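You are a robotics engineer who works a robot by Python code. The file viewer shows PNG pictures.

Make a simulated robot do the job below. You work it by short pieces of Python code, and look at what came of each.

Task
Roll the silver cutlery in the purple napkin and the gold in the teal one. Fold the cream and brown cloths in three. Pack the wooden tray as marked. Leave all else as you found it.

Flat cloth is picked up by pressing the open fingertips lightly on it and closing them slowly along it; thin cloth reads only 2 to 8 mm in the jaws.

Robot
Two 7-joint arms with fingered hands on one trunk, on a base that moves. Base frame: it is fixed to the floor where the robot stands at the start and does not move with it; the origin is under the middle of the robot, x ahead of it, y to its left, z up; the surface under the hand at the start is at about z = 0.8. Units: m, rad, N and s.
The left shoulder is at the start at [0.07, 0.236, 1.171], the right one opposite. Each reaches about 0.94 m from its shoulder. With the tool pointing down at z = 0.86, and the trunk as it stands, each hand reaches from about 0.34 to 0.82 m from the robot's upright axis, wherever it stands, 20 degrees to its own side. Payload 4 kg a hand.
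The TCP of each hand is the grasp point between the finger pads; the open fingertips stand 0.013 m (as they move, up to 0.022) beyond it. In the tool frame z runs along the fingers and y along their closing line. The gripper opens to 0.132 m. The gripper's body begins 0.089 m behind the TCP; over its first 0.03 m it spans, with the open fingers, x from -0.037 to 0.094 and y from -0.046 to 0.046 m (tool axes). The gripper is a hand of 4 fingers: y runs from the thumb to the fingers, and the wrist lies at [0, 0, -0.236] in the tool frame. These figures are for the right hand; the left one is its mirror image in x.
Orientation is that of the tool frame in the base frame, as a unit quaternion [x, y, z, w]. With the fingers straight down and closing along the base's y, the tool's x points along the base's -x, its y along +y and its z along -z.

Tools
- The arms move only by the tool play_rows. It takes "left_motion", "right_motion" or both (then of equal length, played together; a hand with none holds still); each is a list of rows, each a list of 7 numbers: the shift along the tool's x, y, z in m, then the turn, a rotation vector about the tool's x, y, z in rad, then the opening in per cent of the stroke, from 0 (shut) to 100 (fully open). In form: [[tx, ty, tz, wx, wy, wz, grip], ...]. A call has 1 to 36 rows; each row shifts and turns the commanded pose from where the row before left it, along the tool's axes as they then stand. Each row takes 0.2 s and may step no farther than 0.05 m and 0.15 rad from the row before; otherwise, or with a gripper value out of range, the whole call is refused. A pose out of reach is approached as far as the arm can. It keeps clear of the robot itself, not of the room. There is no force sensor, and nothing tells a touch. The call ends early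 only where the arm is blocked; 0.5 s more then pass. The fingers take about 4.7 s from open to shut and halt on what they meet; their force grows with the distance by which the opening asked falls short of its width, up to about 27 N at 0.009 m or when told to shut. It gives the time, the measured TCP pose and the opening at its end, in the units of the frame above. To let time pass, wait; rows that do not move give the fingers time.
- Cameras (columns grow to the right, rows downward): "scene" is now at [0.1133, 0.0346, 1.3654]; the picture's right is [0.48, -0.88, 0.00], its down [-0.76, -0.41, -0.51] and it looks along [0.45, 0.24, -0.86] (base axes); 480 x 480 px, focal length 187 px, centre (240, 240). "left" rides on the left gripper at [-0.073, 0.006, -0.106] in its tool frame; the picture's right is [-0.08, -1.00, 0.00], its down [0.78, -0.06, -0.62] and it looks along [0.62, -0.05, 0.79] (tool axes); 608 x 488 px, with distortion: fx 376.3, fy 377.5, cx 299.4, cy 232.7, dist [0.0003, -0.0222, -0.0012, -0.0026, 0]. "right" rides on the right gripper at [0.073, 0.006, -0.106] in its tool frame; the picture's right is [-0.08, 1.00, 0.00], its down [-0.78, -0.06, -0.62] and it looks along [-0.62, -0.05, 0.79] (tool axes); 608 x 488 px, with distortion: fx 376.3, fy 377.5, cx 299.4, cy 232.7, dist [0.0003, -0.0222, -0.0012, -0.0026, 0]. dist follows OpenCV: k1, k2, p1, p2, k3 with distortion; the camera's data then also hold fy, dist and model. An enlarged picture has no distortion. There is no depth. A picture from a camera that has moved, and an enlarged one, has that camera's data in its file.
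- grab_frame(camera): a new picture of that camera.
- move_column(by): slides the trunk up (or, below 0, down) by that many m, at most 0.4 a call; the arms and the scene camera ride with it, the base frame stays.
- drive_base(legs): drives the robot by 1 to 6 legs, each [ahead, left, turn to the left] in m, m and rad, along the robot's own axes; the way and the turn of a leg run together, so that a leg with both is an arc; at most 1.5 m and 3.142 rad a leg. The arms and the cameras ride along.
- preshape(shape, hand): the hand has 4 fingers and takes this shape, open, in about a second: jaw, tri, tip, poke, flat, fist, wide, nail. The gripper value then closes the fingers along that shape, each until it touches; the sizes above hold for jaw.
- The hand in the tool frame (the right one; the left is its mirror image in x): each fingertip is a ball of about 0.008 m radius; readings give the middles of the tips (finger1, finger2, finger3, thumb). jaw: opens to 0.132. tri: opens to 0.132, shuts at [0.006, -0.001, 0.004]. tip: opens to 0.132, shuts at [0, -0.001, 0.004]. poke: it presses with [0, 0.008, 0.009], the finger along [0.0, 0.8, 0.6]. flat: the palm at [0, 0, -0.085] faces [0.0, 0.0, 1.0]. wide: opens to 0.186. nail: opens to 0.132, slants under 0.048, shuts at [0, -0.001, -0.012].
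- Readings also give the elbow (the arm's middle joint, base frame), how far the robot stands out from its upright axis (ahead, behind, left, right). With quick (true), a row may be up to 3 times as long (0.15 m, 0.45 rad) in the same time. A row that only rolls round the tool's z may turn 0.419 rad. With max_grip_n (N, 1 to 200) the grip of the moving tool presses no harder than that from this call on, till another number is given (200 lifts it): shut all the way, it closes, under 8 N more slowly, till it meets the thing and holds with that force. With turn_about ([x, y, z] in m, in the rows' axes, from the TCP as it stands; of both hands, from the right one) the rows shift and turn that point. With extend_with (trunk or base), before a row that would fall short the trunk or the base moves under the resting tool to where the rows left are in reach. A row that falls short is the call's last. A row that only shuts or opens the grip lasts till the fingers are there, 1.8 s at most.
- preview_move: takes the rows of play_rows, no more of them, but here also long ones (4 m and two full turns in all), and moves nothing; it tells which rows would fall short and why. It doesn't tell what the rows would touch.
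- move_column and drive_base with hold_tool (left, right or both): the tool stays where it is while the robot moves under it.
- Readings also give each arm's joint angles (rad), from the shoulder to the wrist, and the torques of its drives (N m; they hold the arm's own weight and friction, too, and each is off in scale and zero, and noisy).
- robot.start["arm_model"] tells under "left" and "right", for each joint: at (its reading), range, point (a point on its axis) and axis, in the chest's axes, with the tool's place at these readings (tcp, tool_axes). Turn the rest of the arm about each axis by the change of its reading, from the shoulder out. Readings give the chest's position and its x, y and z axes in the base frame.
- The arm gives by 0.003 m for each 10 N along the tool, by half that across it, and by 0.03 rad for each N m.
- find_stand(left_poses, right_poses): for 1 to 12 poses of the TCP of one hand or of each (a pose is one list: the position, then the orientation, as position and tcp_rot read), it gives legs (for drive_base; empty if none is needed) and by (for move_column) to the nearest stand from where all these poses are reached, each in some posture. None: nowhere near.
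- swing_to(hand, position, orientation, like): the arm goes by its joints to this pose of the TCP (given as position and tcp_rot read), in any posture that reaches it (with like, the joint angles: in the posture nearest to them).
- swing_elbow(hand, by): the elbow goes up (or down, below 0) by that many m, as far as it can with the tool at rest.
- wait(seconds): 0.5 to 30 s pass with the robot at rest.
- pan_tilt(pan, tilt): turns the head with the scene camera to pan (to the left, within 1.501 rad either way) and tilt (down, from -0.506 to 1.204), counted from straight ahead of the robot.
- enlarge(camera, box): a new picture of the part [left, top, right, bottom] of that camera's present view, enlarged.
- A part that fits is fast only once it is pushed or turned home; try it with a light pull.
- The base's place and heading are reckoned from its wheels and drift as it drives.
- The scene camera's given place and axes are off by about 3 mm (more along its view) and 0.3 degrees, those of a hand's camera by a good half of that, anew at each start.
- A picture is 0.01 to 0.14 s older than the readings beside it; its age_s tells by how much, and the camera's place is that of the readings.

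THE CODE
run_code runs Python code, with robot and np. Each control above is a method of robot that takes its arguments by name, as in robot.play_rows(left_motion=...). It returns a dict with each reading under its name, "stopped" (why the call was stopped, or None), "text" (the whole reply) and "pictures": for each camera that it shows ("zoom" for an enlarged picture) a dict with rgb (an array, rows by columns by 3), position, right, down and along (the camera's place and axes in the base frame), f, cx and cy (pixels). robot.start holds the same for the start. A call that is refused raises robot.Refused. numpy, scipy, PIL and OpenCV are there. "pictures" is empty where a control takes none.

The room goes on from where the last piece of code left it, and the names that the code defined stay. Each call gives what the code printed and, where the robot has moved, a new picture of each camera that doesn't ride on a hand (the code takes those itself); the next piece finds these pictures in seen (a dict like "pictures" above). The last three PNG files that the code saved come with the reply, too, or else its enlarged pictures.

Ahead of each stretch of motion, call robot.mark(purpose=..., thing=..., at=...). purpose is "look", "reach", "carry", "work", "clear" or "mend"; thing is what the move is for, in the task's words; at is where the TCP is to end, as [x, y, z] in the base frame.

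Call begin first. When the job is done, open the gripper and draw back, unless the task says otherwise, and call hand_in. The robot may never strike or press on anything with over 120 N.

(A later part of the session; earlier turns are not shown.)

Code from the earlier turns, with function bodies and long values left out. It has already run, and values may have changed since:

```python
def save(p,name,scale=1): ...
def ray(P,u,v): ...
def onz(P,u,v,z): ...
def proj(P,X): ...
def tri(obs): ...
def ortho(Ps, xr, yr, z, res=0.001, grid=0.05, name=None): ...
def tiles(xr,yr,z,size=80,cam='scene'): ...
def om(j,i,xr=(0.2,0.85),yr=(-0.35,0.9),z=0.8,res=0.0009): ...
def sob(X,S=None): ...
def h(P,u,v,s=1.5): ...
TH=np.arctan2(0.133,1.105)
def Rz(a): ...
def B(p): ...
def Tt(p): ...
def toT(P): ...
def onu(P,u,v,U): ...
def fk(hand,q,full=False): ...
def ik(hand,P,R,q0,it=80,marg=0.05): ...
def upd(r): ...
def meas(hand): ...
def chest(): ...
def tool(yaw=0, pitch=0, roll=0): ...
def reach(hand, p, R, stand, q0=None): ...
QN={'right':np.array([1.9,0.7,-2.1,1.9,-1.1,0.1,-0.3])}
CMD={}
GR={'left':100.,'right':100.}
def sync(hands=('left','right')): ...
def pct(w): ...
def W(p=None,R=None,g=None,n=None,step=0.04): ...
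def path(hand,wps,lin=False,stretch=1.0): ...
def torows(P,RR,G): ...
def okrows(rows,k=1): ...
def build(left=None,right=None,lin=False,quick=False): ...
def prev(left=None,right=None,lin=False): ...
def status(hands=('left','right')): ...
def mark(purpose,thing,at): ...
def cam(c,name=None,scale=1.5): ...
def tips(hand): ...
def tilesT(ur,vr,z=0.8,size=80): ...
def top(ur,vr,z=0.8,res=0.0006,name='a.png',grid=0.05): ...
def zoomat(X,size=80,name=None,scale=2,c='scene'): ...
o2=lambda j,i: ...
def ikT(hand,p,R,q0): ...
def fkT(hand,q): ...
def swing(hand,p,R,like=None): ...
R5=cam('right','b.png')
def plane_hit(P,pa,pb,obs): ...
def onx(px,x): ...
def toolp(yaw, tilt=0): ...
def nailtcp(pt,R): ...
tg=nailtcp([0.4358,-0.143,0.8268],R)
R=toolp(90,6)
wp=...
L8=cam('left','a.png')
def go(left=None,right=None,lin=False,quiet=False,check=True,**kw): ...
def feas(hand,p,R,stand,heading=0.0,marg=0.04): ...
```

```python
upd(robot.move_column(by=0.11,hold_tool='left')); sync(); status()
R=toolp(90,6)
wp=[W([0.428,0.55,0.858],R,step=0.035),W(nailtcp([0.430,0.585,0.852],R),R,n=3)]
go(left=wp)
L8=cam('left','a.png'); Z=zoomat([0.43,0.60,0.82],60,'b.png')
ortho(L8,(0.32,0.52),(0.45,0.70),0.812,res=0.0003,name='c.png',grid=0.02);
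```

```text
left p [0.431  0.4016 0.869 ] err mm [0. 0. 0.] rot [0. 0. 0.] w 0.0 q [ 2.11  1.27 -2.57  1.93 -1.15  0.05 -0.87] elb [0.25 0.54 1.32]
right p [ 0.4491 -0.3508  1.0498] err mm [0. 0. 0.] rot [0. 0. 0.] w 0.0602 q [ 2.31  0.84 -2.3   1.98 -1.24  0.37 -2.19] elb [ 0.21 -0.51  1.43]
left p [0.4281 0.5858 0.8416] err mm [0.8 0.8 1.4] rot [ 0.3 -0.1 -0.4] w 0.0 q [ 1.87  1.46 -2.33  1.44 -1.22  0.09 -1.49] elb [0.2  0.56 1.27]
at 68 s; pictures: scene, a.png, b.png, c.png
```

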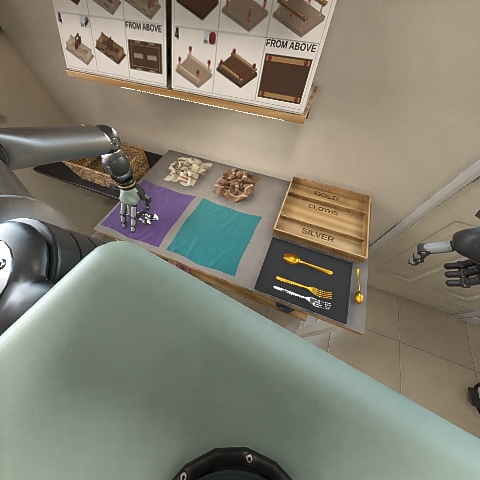

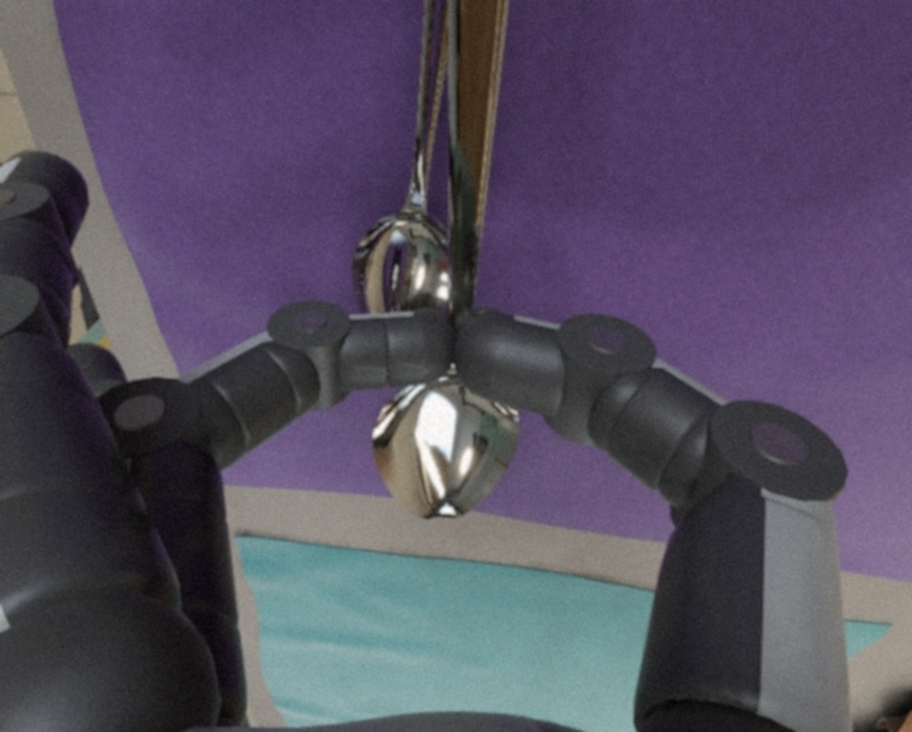

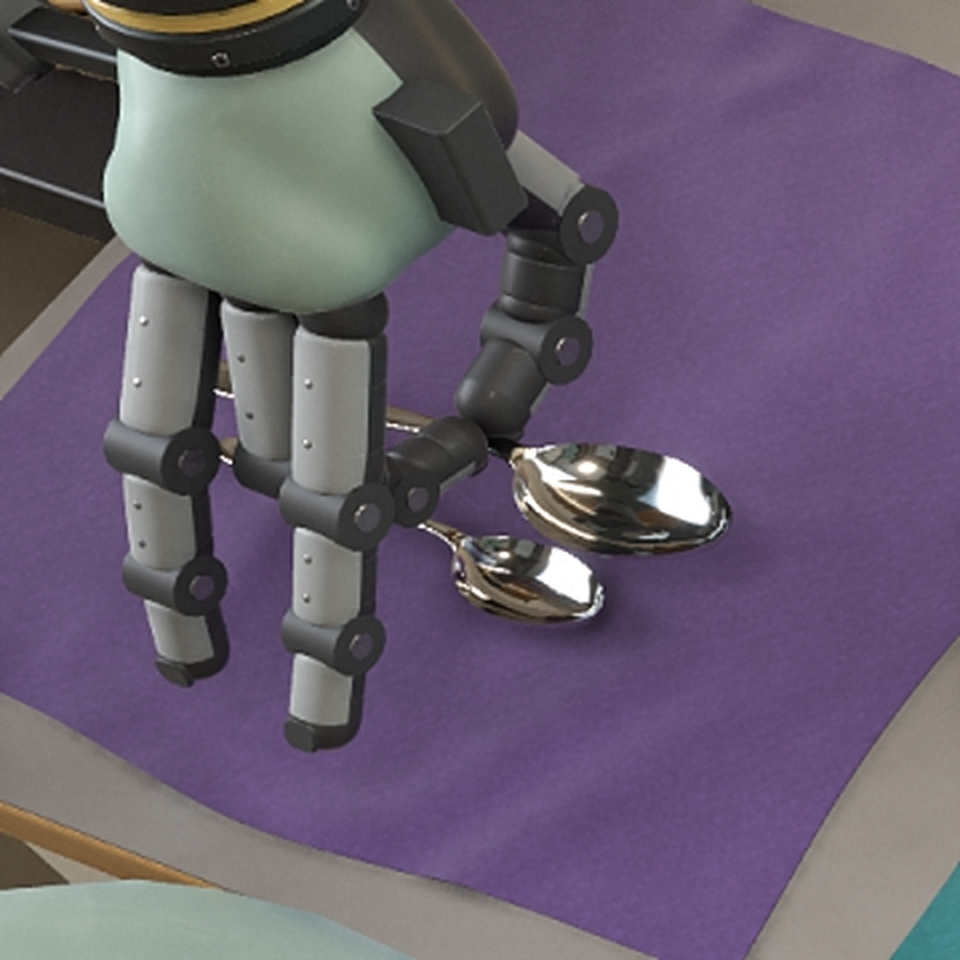

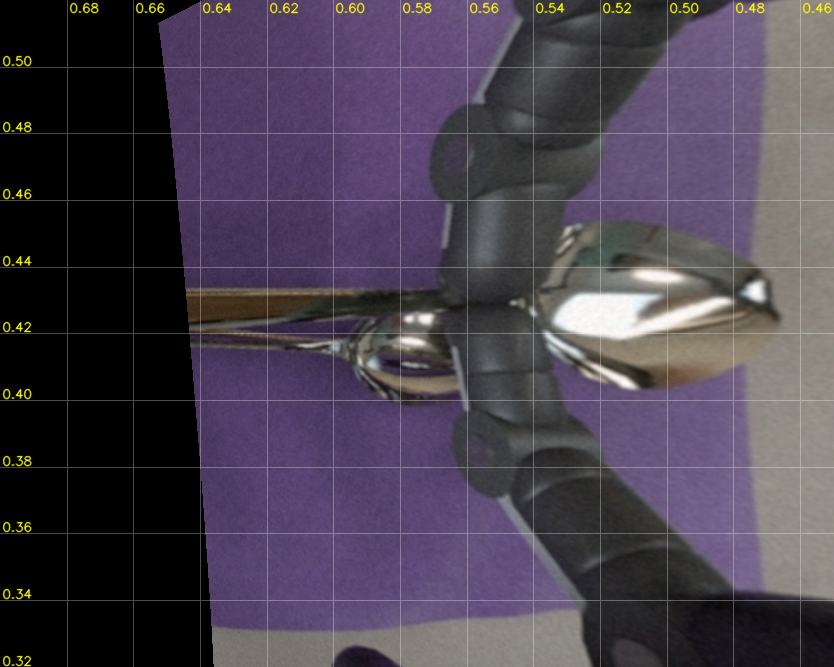

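```python
tg=nailtcp([0.4355,0.588,0.8235],R)
go(left=[W(tg+[0,0,0.008],n=2),W(tg,n=2)])
mark('clear','silver spoon',[0.435,0.58,0.86])
go(left=[W(g=pct(0.018),n=3),W(tg+[0,0,0.02],g=pct(0.022),n=2),W(tg+[0,-0.01,0.045],g=pct(0.022),n=2)],max_grip_n=200)
L9=cam('left','a.png'); Z=zoomat([0.43,0.60,0.81],60,'b.png')
ortho(L9,(0.32,0.52),(0.45,0.70),0.812,res=0.0003,name='c.png',grid=0.02);
```

```text
left p [0.4324 0.5885 0.813 ] err mm [-0.3  0.5  1.3] rot [ 0.3 -0.1 -0.4] w 0.0 q [ 1.66  1.42 -2.2   1.37 -1.14  0.12 -1.49] elb [0.22 0.55 1.27]
left p [0.4322 0.5784 0.8585] err mm [-0.5  0.4  1.8] rot [ 0.3 -0.2 -0.4] w 0.0206 q [ 1.75  1.48 -2.12  1.46 -1.3   0.06 -1.48] elb [0.2  0.56 1.27]
at 72 s; pictures: scene, a.png, b.png, c.png
```

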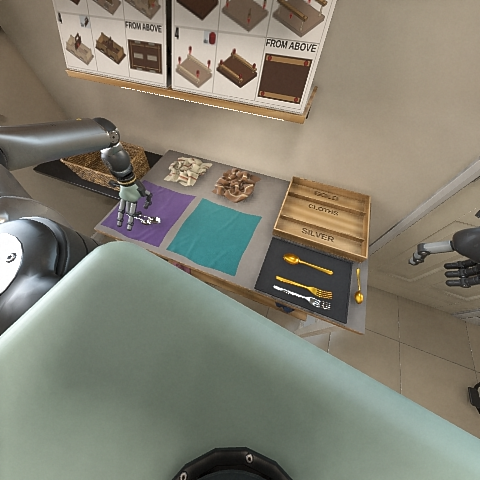

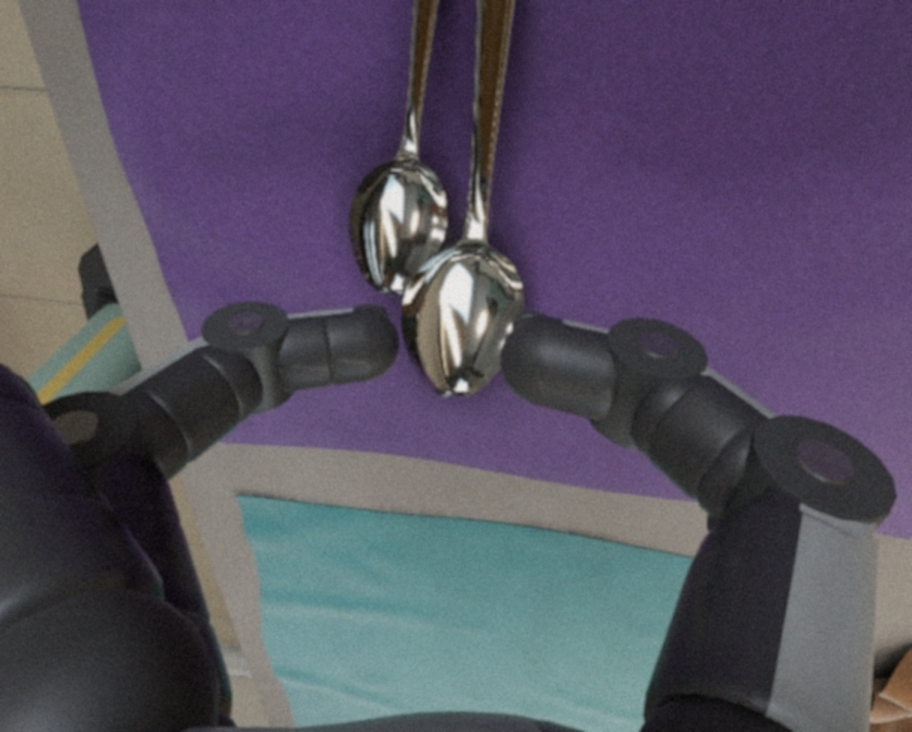

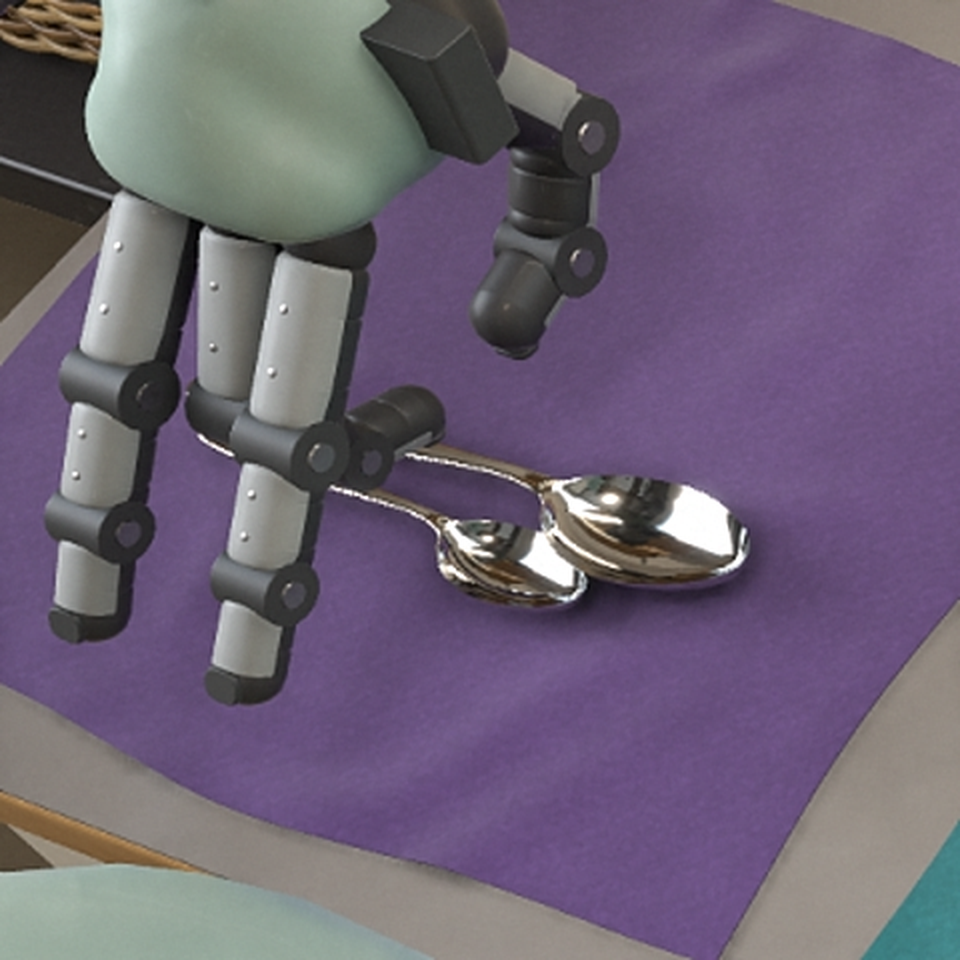

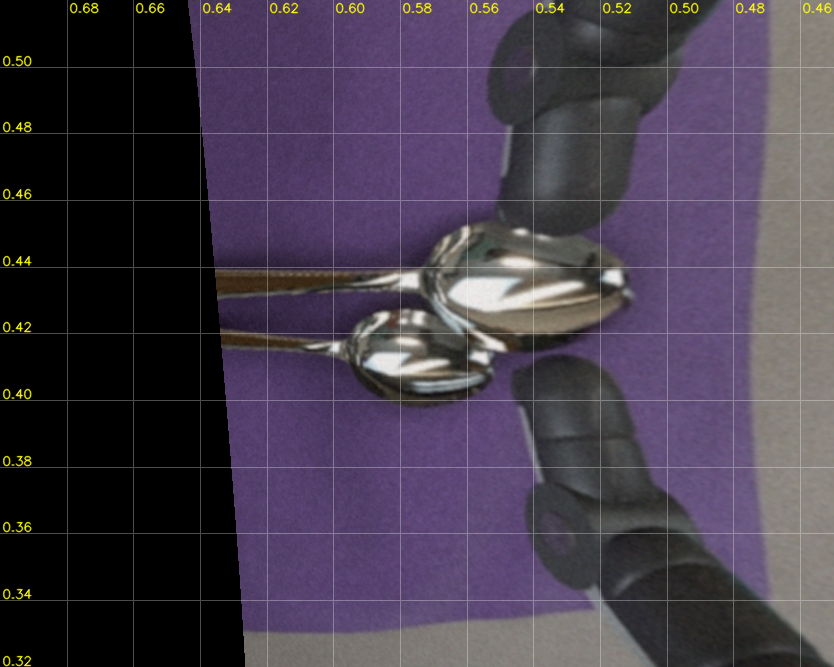

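```python
R=toolp(90,-2); tg=nailtcp([0.347,-0.126,0.825],R)
mark('reach','silver fork',tg)
go(left=[W([0.41,0.25,0.88],toolp(90,2),step=0.045),W([0.355,-0.09,0.862],R,pct(0.017),step=0.045),W(tg+[0,0,0.028],n=3)])
L10=cam('left','a.png')
ortho(L10,(0.29,0.44),(-0.24,-0.04),0.8225,res=0.00025,name='c.png',grid=0.02);
```

```text
left p [ 0.3446 -0.1257  0.8411] err mm [-1.4  0.3  0.1] rot [ 0.1  0.1 -0.2] w 0.0186 q [ 1.55 -0.12 -1.97  1.78 -1.2  -0.13  0.43] elb [0.43 0.12 1.26]
at 77 s; pictures: scene, a.png, c.png
```

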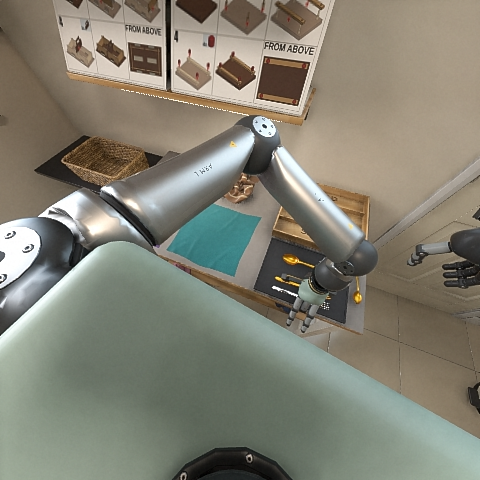

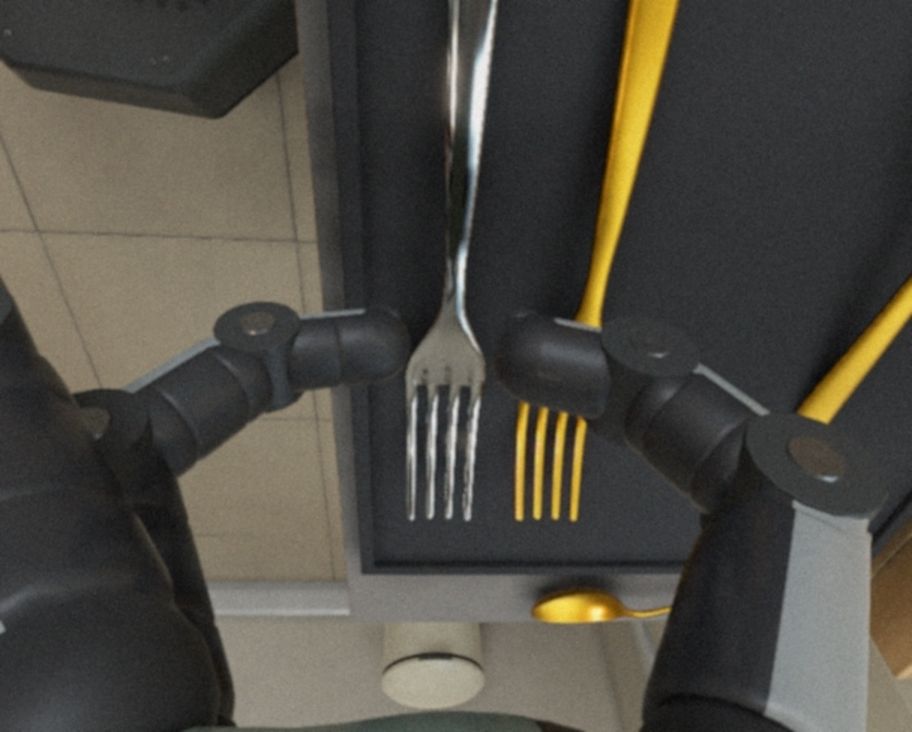

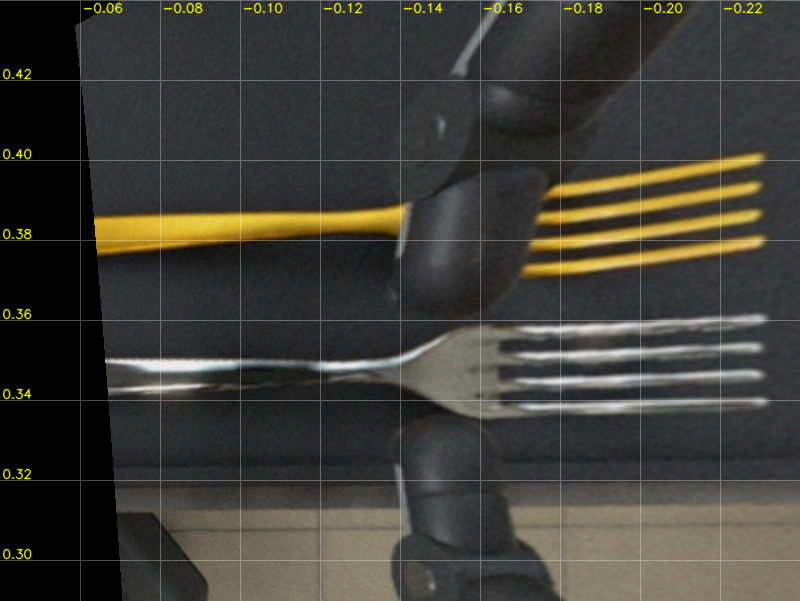

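```python
R=toolp(91,-2); tg=nailtcp([0.3483,-0.126,0.8240],R)
go(left=[W(tg+[0,0,0.008],R,pct(0.015),n=2),W(tg,n=2)])
print(tips('left').round(4))
go(left=[W(g=0,n=1),W(n=3)],max_grip_n=5)
save(toT(robot.enlarge(camera='left',box=[200,90,400,310])['pictures']['zoom']),'a.png',1.2)
mark('carry','silver fork',[0.44,0.61,0.82])
go(left=[W(tg+[0,0,0.032],n=4)])
cam('left','b.png');
```

```text
left p [ 0.3462 -0.1257  0.8117] err mm [-1.1  0.4 -0.3] rot [ 0.   0.  -0.2] w 0.0148 q [ 1.5  -0.13 -2.02  1.72 -1.16 -0.17  0.4 ] elb [0.43 0.11 1.25]
[[ 0.246  -0.1047  0.8172]
 [ 0.3311 -0.1253  0.8219]
 [ 0.2477 -0.1498  0.8173]
 [ 0.3626 -0.1252  0.8246]]
left p [ 0.3461 -0.1262  0.8126] err mm [-1.1 -0.1  0.6] rot [-0.1 -0.  -0.3] w 0.0013 q [ 1.5  -0.12 -2.02  1.73 -1.16 -0.17  0.4 ] elb [0.43 0.11 1.25]
left p [ 0.3462 -0.1252  0.8446] err mm [-1.   0.8  0.6] rot [-0.1 -0.  -0.3] w 0.001 q [ 1.55 -0.11 -1.96  1.79 -1.21 -0.13  0.44] elb [0.43 0.12 1.26]
at 81 s; pictures: scene, a.png, b.png
```

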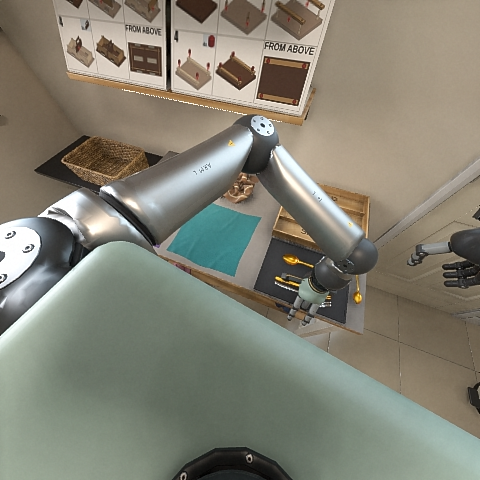

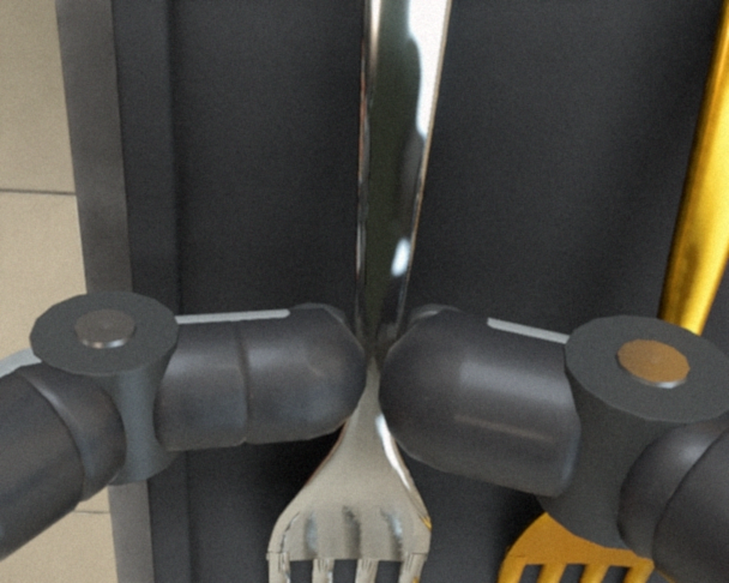

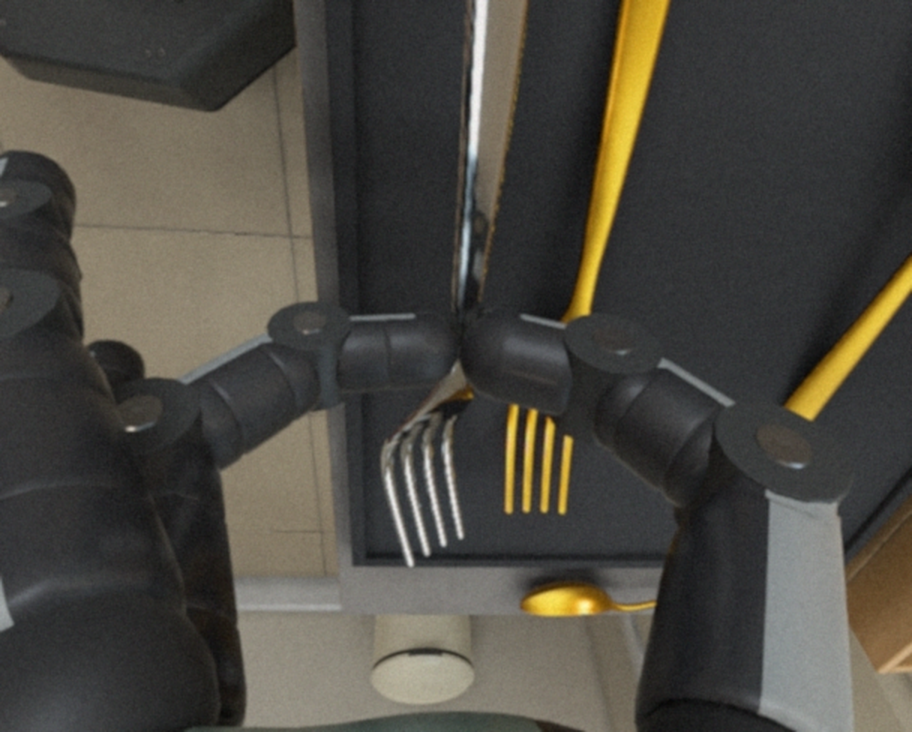

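```python
R=toolp(90,4); tg=nailtcp([0.442,0.608,0.831],R)
go(left=[W([0.36,-0.09,0.872],toolp(90,0),n=3),W([0.43,0.25,0.875],R,step=0.04),W([0.44,0.57,0.858],R,step=0.04),W(tg+[0,0,0.018],R,n=3)])
L11=cam('left','a.png'); Z=zoomat([0.43,0.60,0.82],60,'b.png')
```

```text
left p [0.4399 0.6076 0.8389] err mm [ 0.2 -0.4  1.8] rot [ 0.4 -0.1 -0.1] w 0.0001 q [ 1.69  1.46 -2.16  1.34 -1.18  0.11 -1.55] elb [0.2  0.56 1.27]
at 87 s; pictures: scene, a.png, b.png
```

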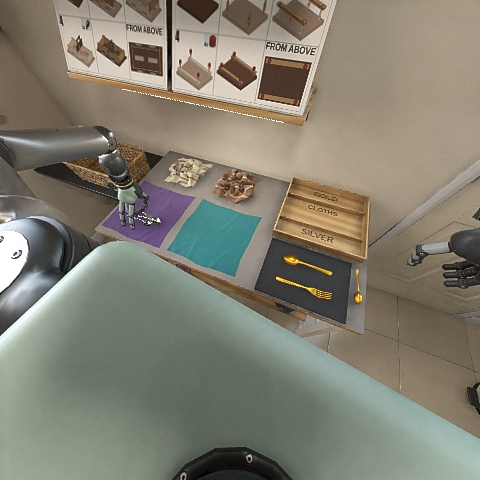

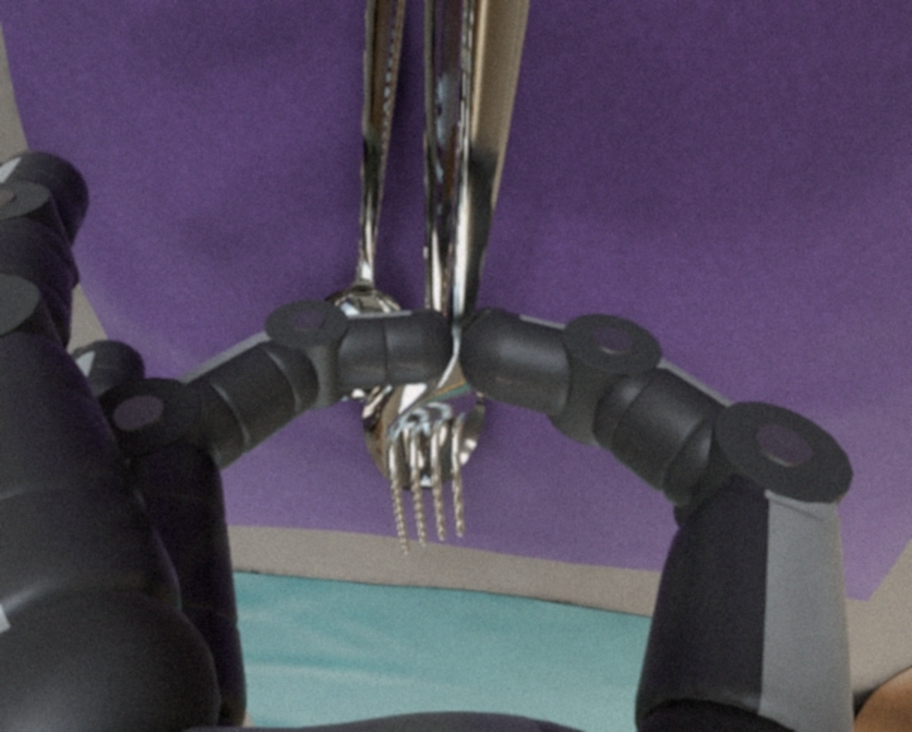

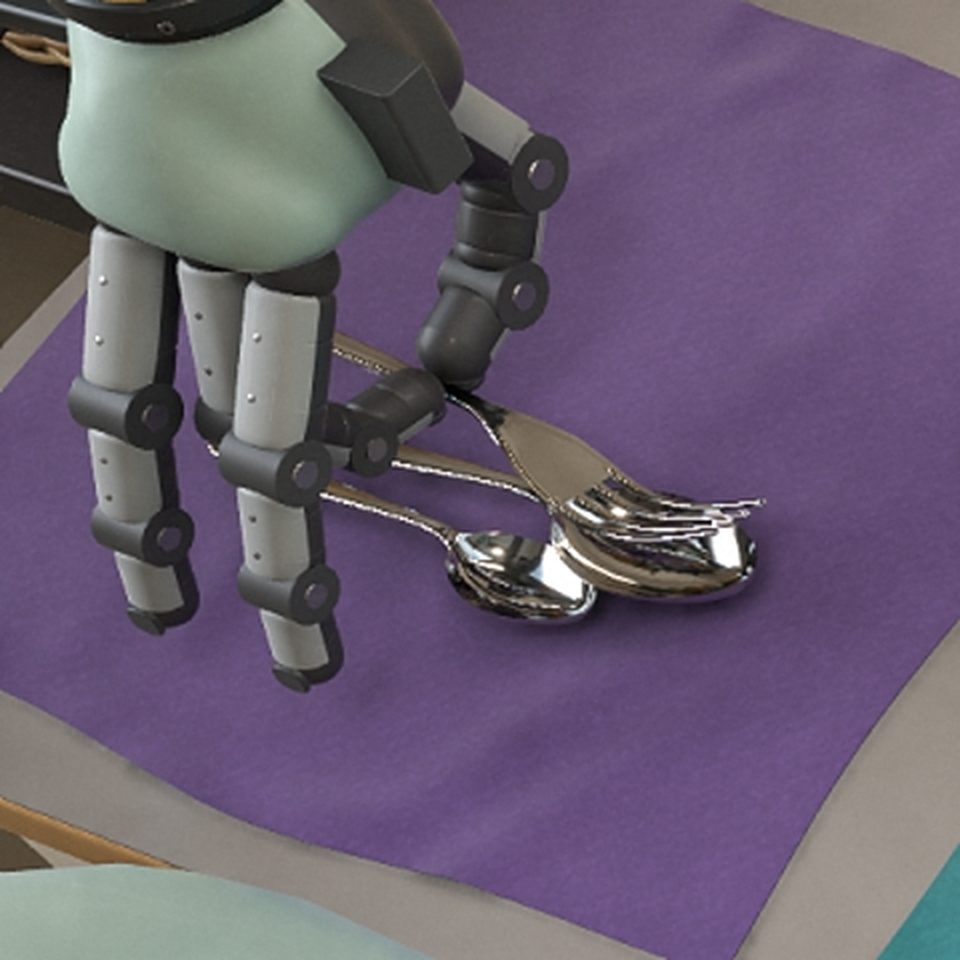

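```python
tg=nailtcp([0.441,0.605,0.830],R)
go(left=[W(tg+[0,0,0.006],n=2),W(tg,n=2)])
mark('clear','silver fork',[0.42,0.62,0.90])
go(left=[W(g=pct(0.018),n=3),W(tg+[0,0,0.025],g=pct(0.024),n=2),W([0.43,0.66,0.90],g=pct(0.03),n=3)],max_grip_n=200)
L11=cam('left','a.png'); Z=zoomat([0.43,0.60,0.81],60,'b.png')
ortho(L11,(0.32,0.52),(0.45,0.76),0.812,res=0.0003,name='c.png',grid=0.02);
```

```text
left p [0.4388 0.6044 0.8195] err mm [ 0.1 -0.6  1.4] rot [-0.1 -0.3 -0.1] w 0.0001 q [ 1.63  1.44 -2.17  1.33 -1.11  0.14 -1.54] elb [0.21 0.55 1.27]
left p [0.4292 0.6595 0.9022] err mm [-0.8 -0.5  2.2] rot [-0.4 -0.3 -0.1] w 0.028 q [ 1.78  1.52 -2.04  1.19 -1.4   0.1  -1.77] elb [0.19 0.56 1.28]
at 92 s; pictures: scene, a.png, b.png, c.png
```

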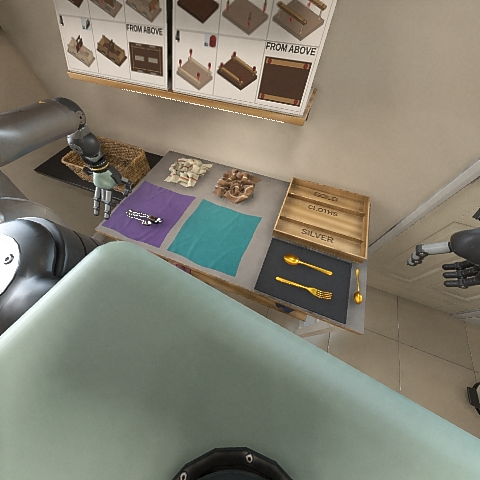

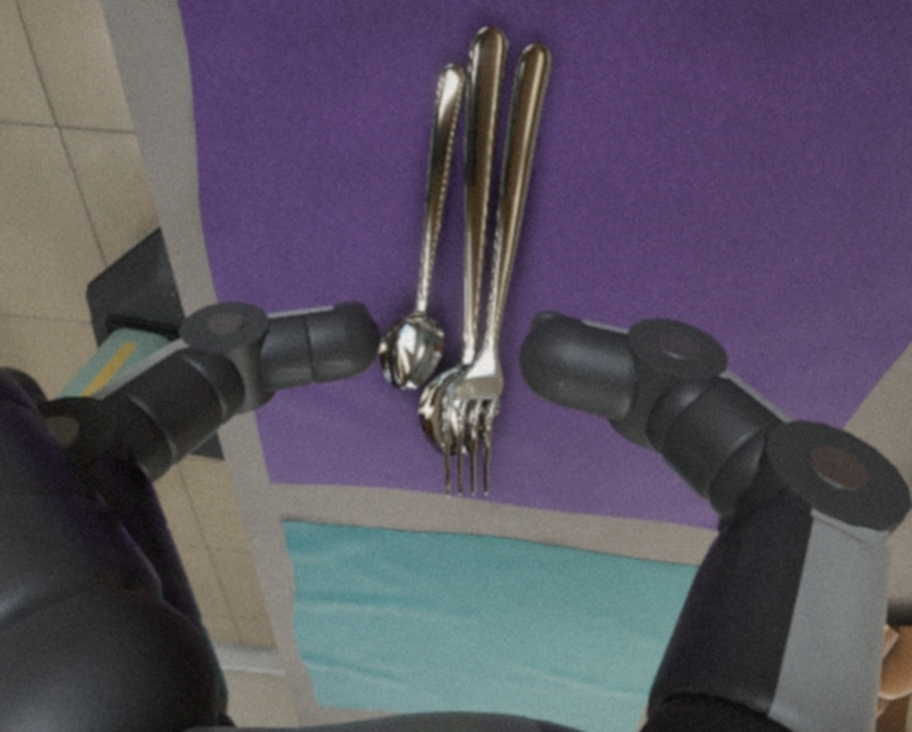

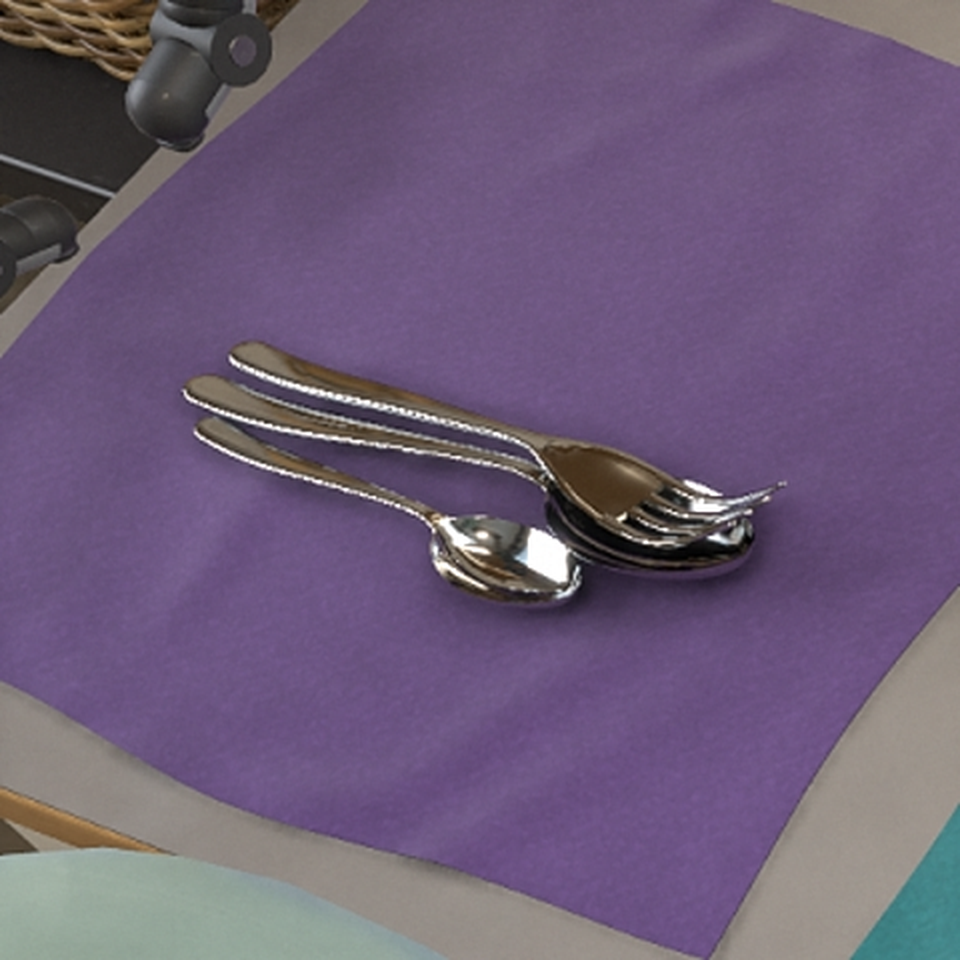

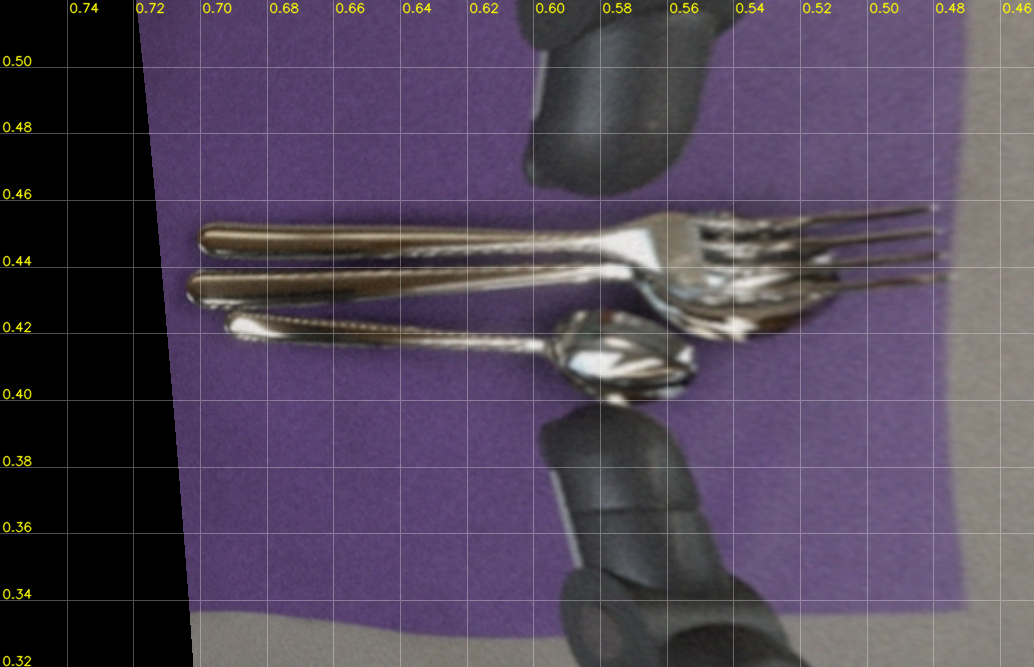

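```python
upd(robot.preshape(shape='nail',hand='right')); GR['right']=100.
R=toolp(91.5,6); tg=nailtcp([0.386,-0.126,0.8245],R)
Rr=toolp(182,0); tr=nailtcp([0.457,-0.307,0.86],Rr)
mark('reach','gold fork',tg)
go(left=[W([0.41,0.25,0.89],toolp(90,4),step=0.045),W([0.39,-0.09,0.862],R,pct(0.017),step=0.045),W(tg+[0,0,0.028],n=3)],
   right=[W(tr+[0,-0.005,0.05],Rr,pct(0.04),n=16),W(tr,Rr,pct(0.016),n=6)])
L12=cam('left'); R12=cam('right','a.png')
ortho(L12,(0.32,0.52),(-0.24,-0.04),0.8225,res=0.00025,name='c.png',grid=0.02);
ortho(R12,(0.37,0.55),(-0.38,-0.22),0.812,res=0.00022,name='b.png',grid=0.02);
```

```text
left p [ 0.3819 -0.126   0.841 ] err mm [-1.4  0.   0.3] rot [ 0.1 -0.2  0.1] w 0.0164 q [ 1.54 -0.05 -1.96  1.61 -1.17  0.05  0.24] elb [0.43 0.14 1.26]
right p [ 0.4572 -0.3091  0.8492] err mm [ 0.2 -0.6  1.2] rot [-0.3  0.  -0. ] w 0.0166 q [ 1.72  0.73 -2.19  1.83 -1.04 -0.03 -2.23] elb [ 0.29 -0.49  1.31]
at 98 s; pictures: scene, a.png, c.png, b.png
```

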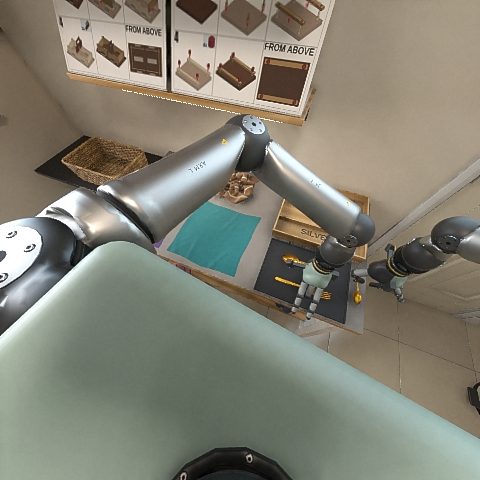

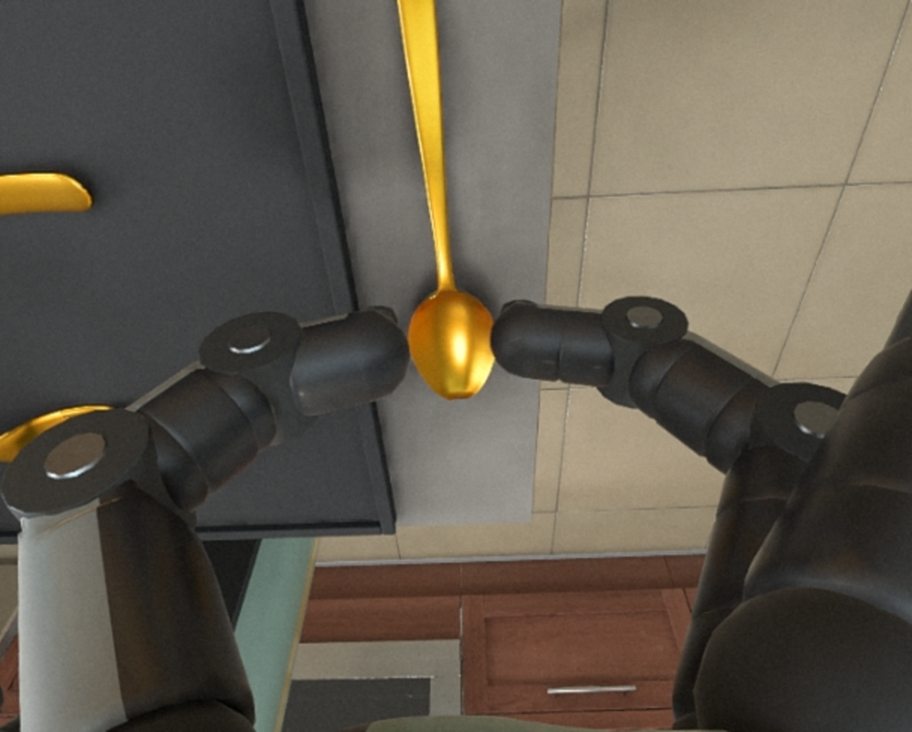

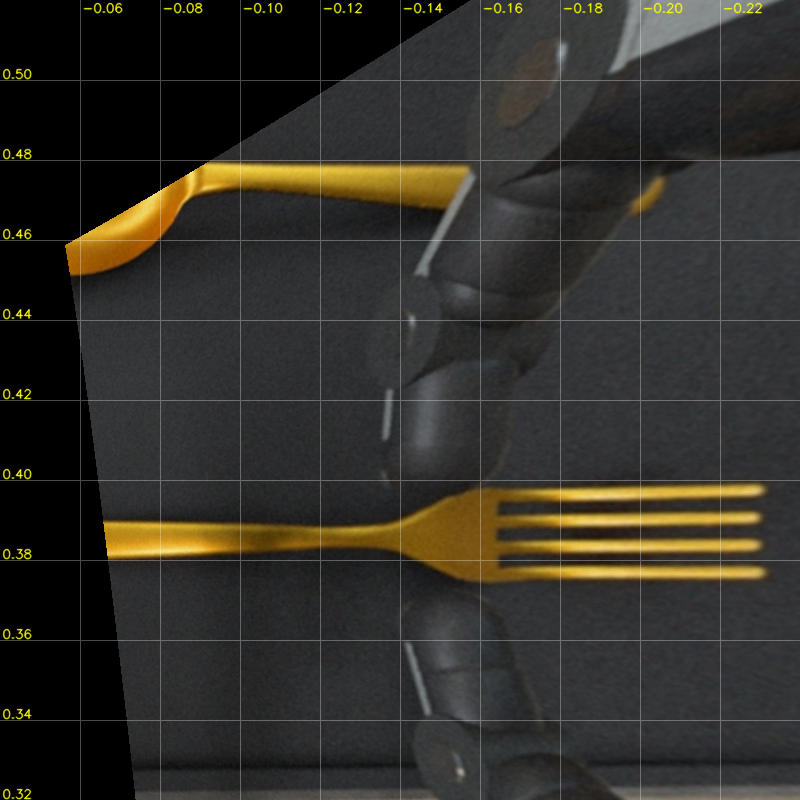

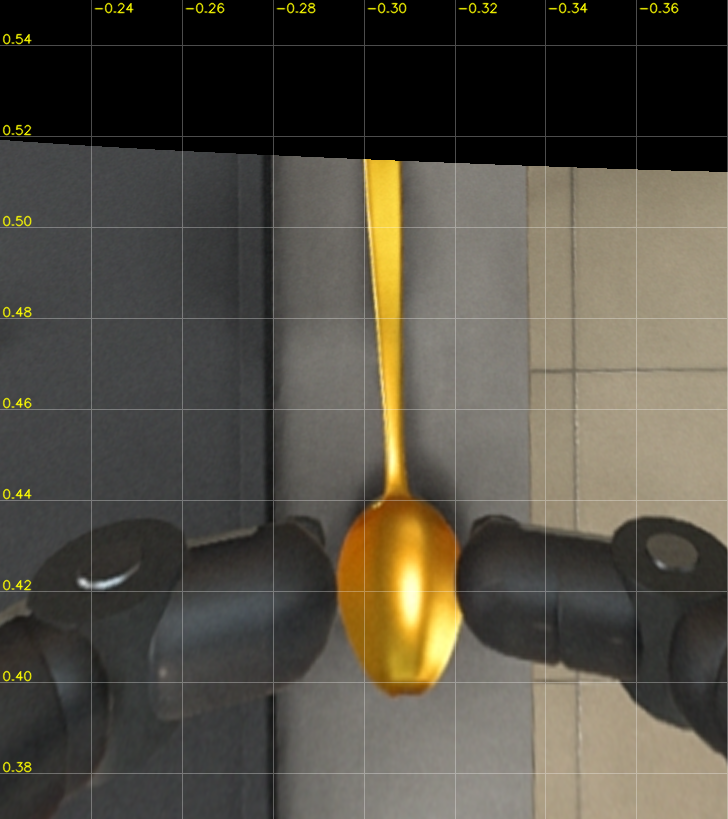

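```python
print('neck',tri([h(R5,350,164),h(R12,448,290)])); print('tip',tri([h(R5,376,259),h(R12,459,399)]))
print('table corner',tri([h(R5,458,378),h(R12,533,521)])); print('tray corner',tri([h(R5,347,387),h(R12,392,532)]))
print('gold end',tri([h(R5,103,106),h(R12,92,198)]))
R=toolp(91,6); tg=nailtcp([0.3867,-0.125,0.8238],R)
go(left=[W(tg+[0,0,0.008],R,pct(0.015),n=2),W(tg,n=2)])
go(left=[W(g=0,n=1),W(n=3)],max_grip_n=5)
save(toT(robot.enlarge(camera='left',box=[200,90,400,310])['pictures']['zoom']),'a.png',1.2)
mark('carry','gold fork',[0.45,0.275,0.81])
go(left=[W(tg+[0,0,0.032],n=4)])
cam('left','b.png');
```

```text
neck (array([ 0.44139643, -0.30802884,  0.81186456]), [0.000505398985734653, 0.0005053989857346679])
tip (array([ 0.39500958, -0.30975596,  0.80956059]), [0.00036028396584104064, 0.00036028396584095206])
table corner (array([ 0.31098095, -0.34033836,  0.80197377]), [0.0001766553665827134, 0.00017665536658268547])
tray corner (array([ 0.31742647, -0.27797928,  0.80950236]), [0.00026379198993898694, 0.0002637919899388998])
gold end (array([ 0.47759049, -0.22162008,  0.82145894]), [0.0005226293783243326, 0.0005226293783244147])
left p [ 0.3828 -0.1251  0.8125] err mm [-1.2 -0.1  0.5] rot [ 0.2 -0.1  0. ] w 0.0161 q [ 1.49 -0.07 -2.    1.56 -1.13  0.02  0.19] elb [0.43 0.13 1.24]
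left p [ 0.3827 -0.1252  0.8129] err mm [-1.3 -0.2  0.9] rot [ 0.2 -0.2  0.2] w 0.0002 q [ 1.49 -0.07 -2.    1.56 -1.13  0.02  0.19] elb [0.43 0.13 1.24]
left p [ 0.3822 -0.125   0.8448] err mm [-1.7  0.1  0.8] rot [ 0.2 -0.2  0. ] w 0.0 q [ 1.54 -0.05 -1.94  1.62 -1.18  0.05  0.23] elb [0.43 0.14 1.26]
at 103 s; pictures: scene, a.png, b.png
```

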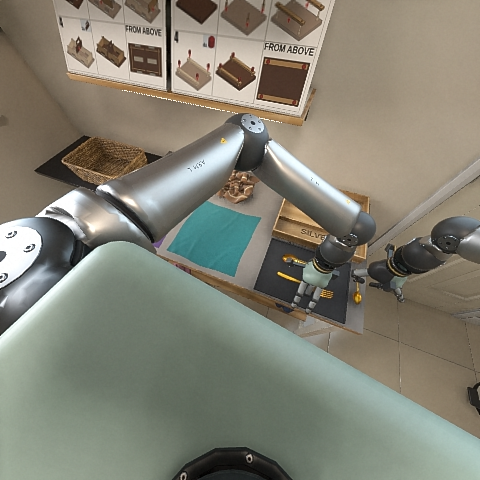

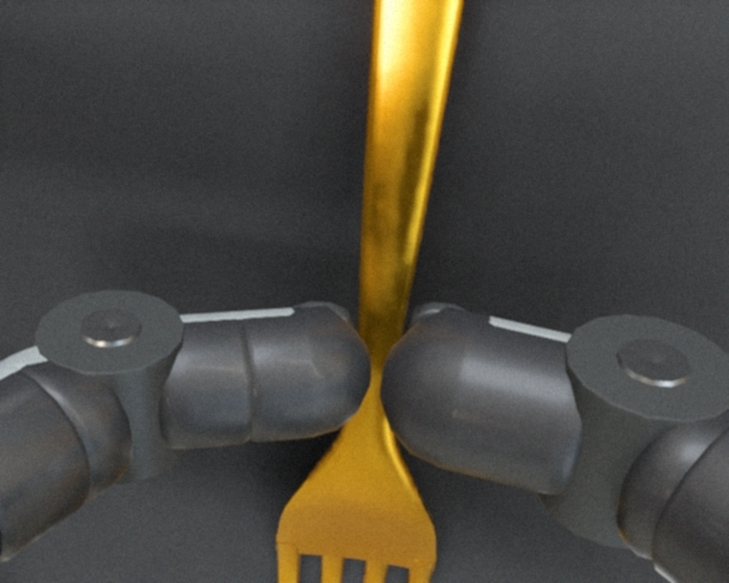

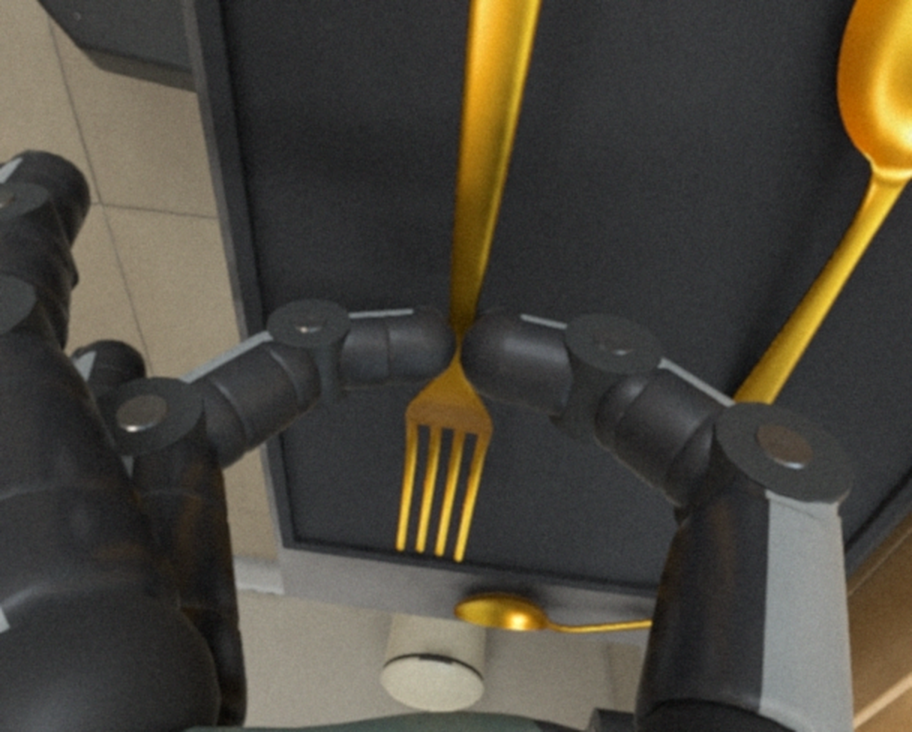

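```python
R=toolp(93.5,6); tg=nailtcp([0.447,0.268,0.8185],R)
go(left=[W([0.39,-0.09,0.868],toolp(91,6),n=3),W([0.44,0.22,0.858],R,step=0.04),W(tg+[0,0,0.02],R,n=3),W(tg,n=3)])
cam('left','a.png')
mark('clear','gold fork',[0.45,0.25,0.85])
go(left=[W(g=pct(0.018),n=3),W(tg+[0,0,0.025],g=pct(0.02),n=2)],max_grip_n=200,quiet=True)
R=toolp(90,2); tg=nailtcp([0.478,-0.104,0.8262],R)
mark('reach','gold spoon',tg)
go(left=[W([0.45,0.22,0.865],n=2),W([0.476,-0.07,0.865],R,pct(0.017),step=0.045),W(tg+[0,0,0.028],n=3)])
L13=cam('left','b.png')
ortho(L13,(0.42,0.56),(-0.24,-0.04),0.824,res=0.00025,name='c.png',grid=0.02);
```

```text
left p [0.4439 0.2688 0.8082] err mm [-0.4  0.9  1.5] rot [ 0.4 -0.3  0. ] w 0.0 q [ 1.61  0.98 -2.17  1.93 -1.08 -0.08 -0.49] elb [0.34 0.47 1.27]
left p [ 0.4748 -0.1041  0.8433] err mm [-1.3 -0.1  1. ] rot [ 0.1 -0.1 -0.2] w 0.0179 q [ 1.55  0.01 -1.94  1.44 -1.2   0.05 -0.02] elb [0.44 0.16 1.26]
at 113 s; pictures: scene, a.png, b.png, c.png
```

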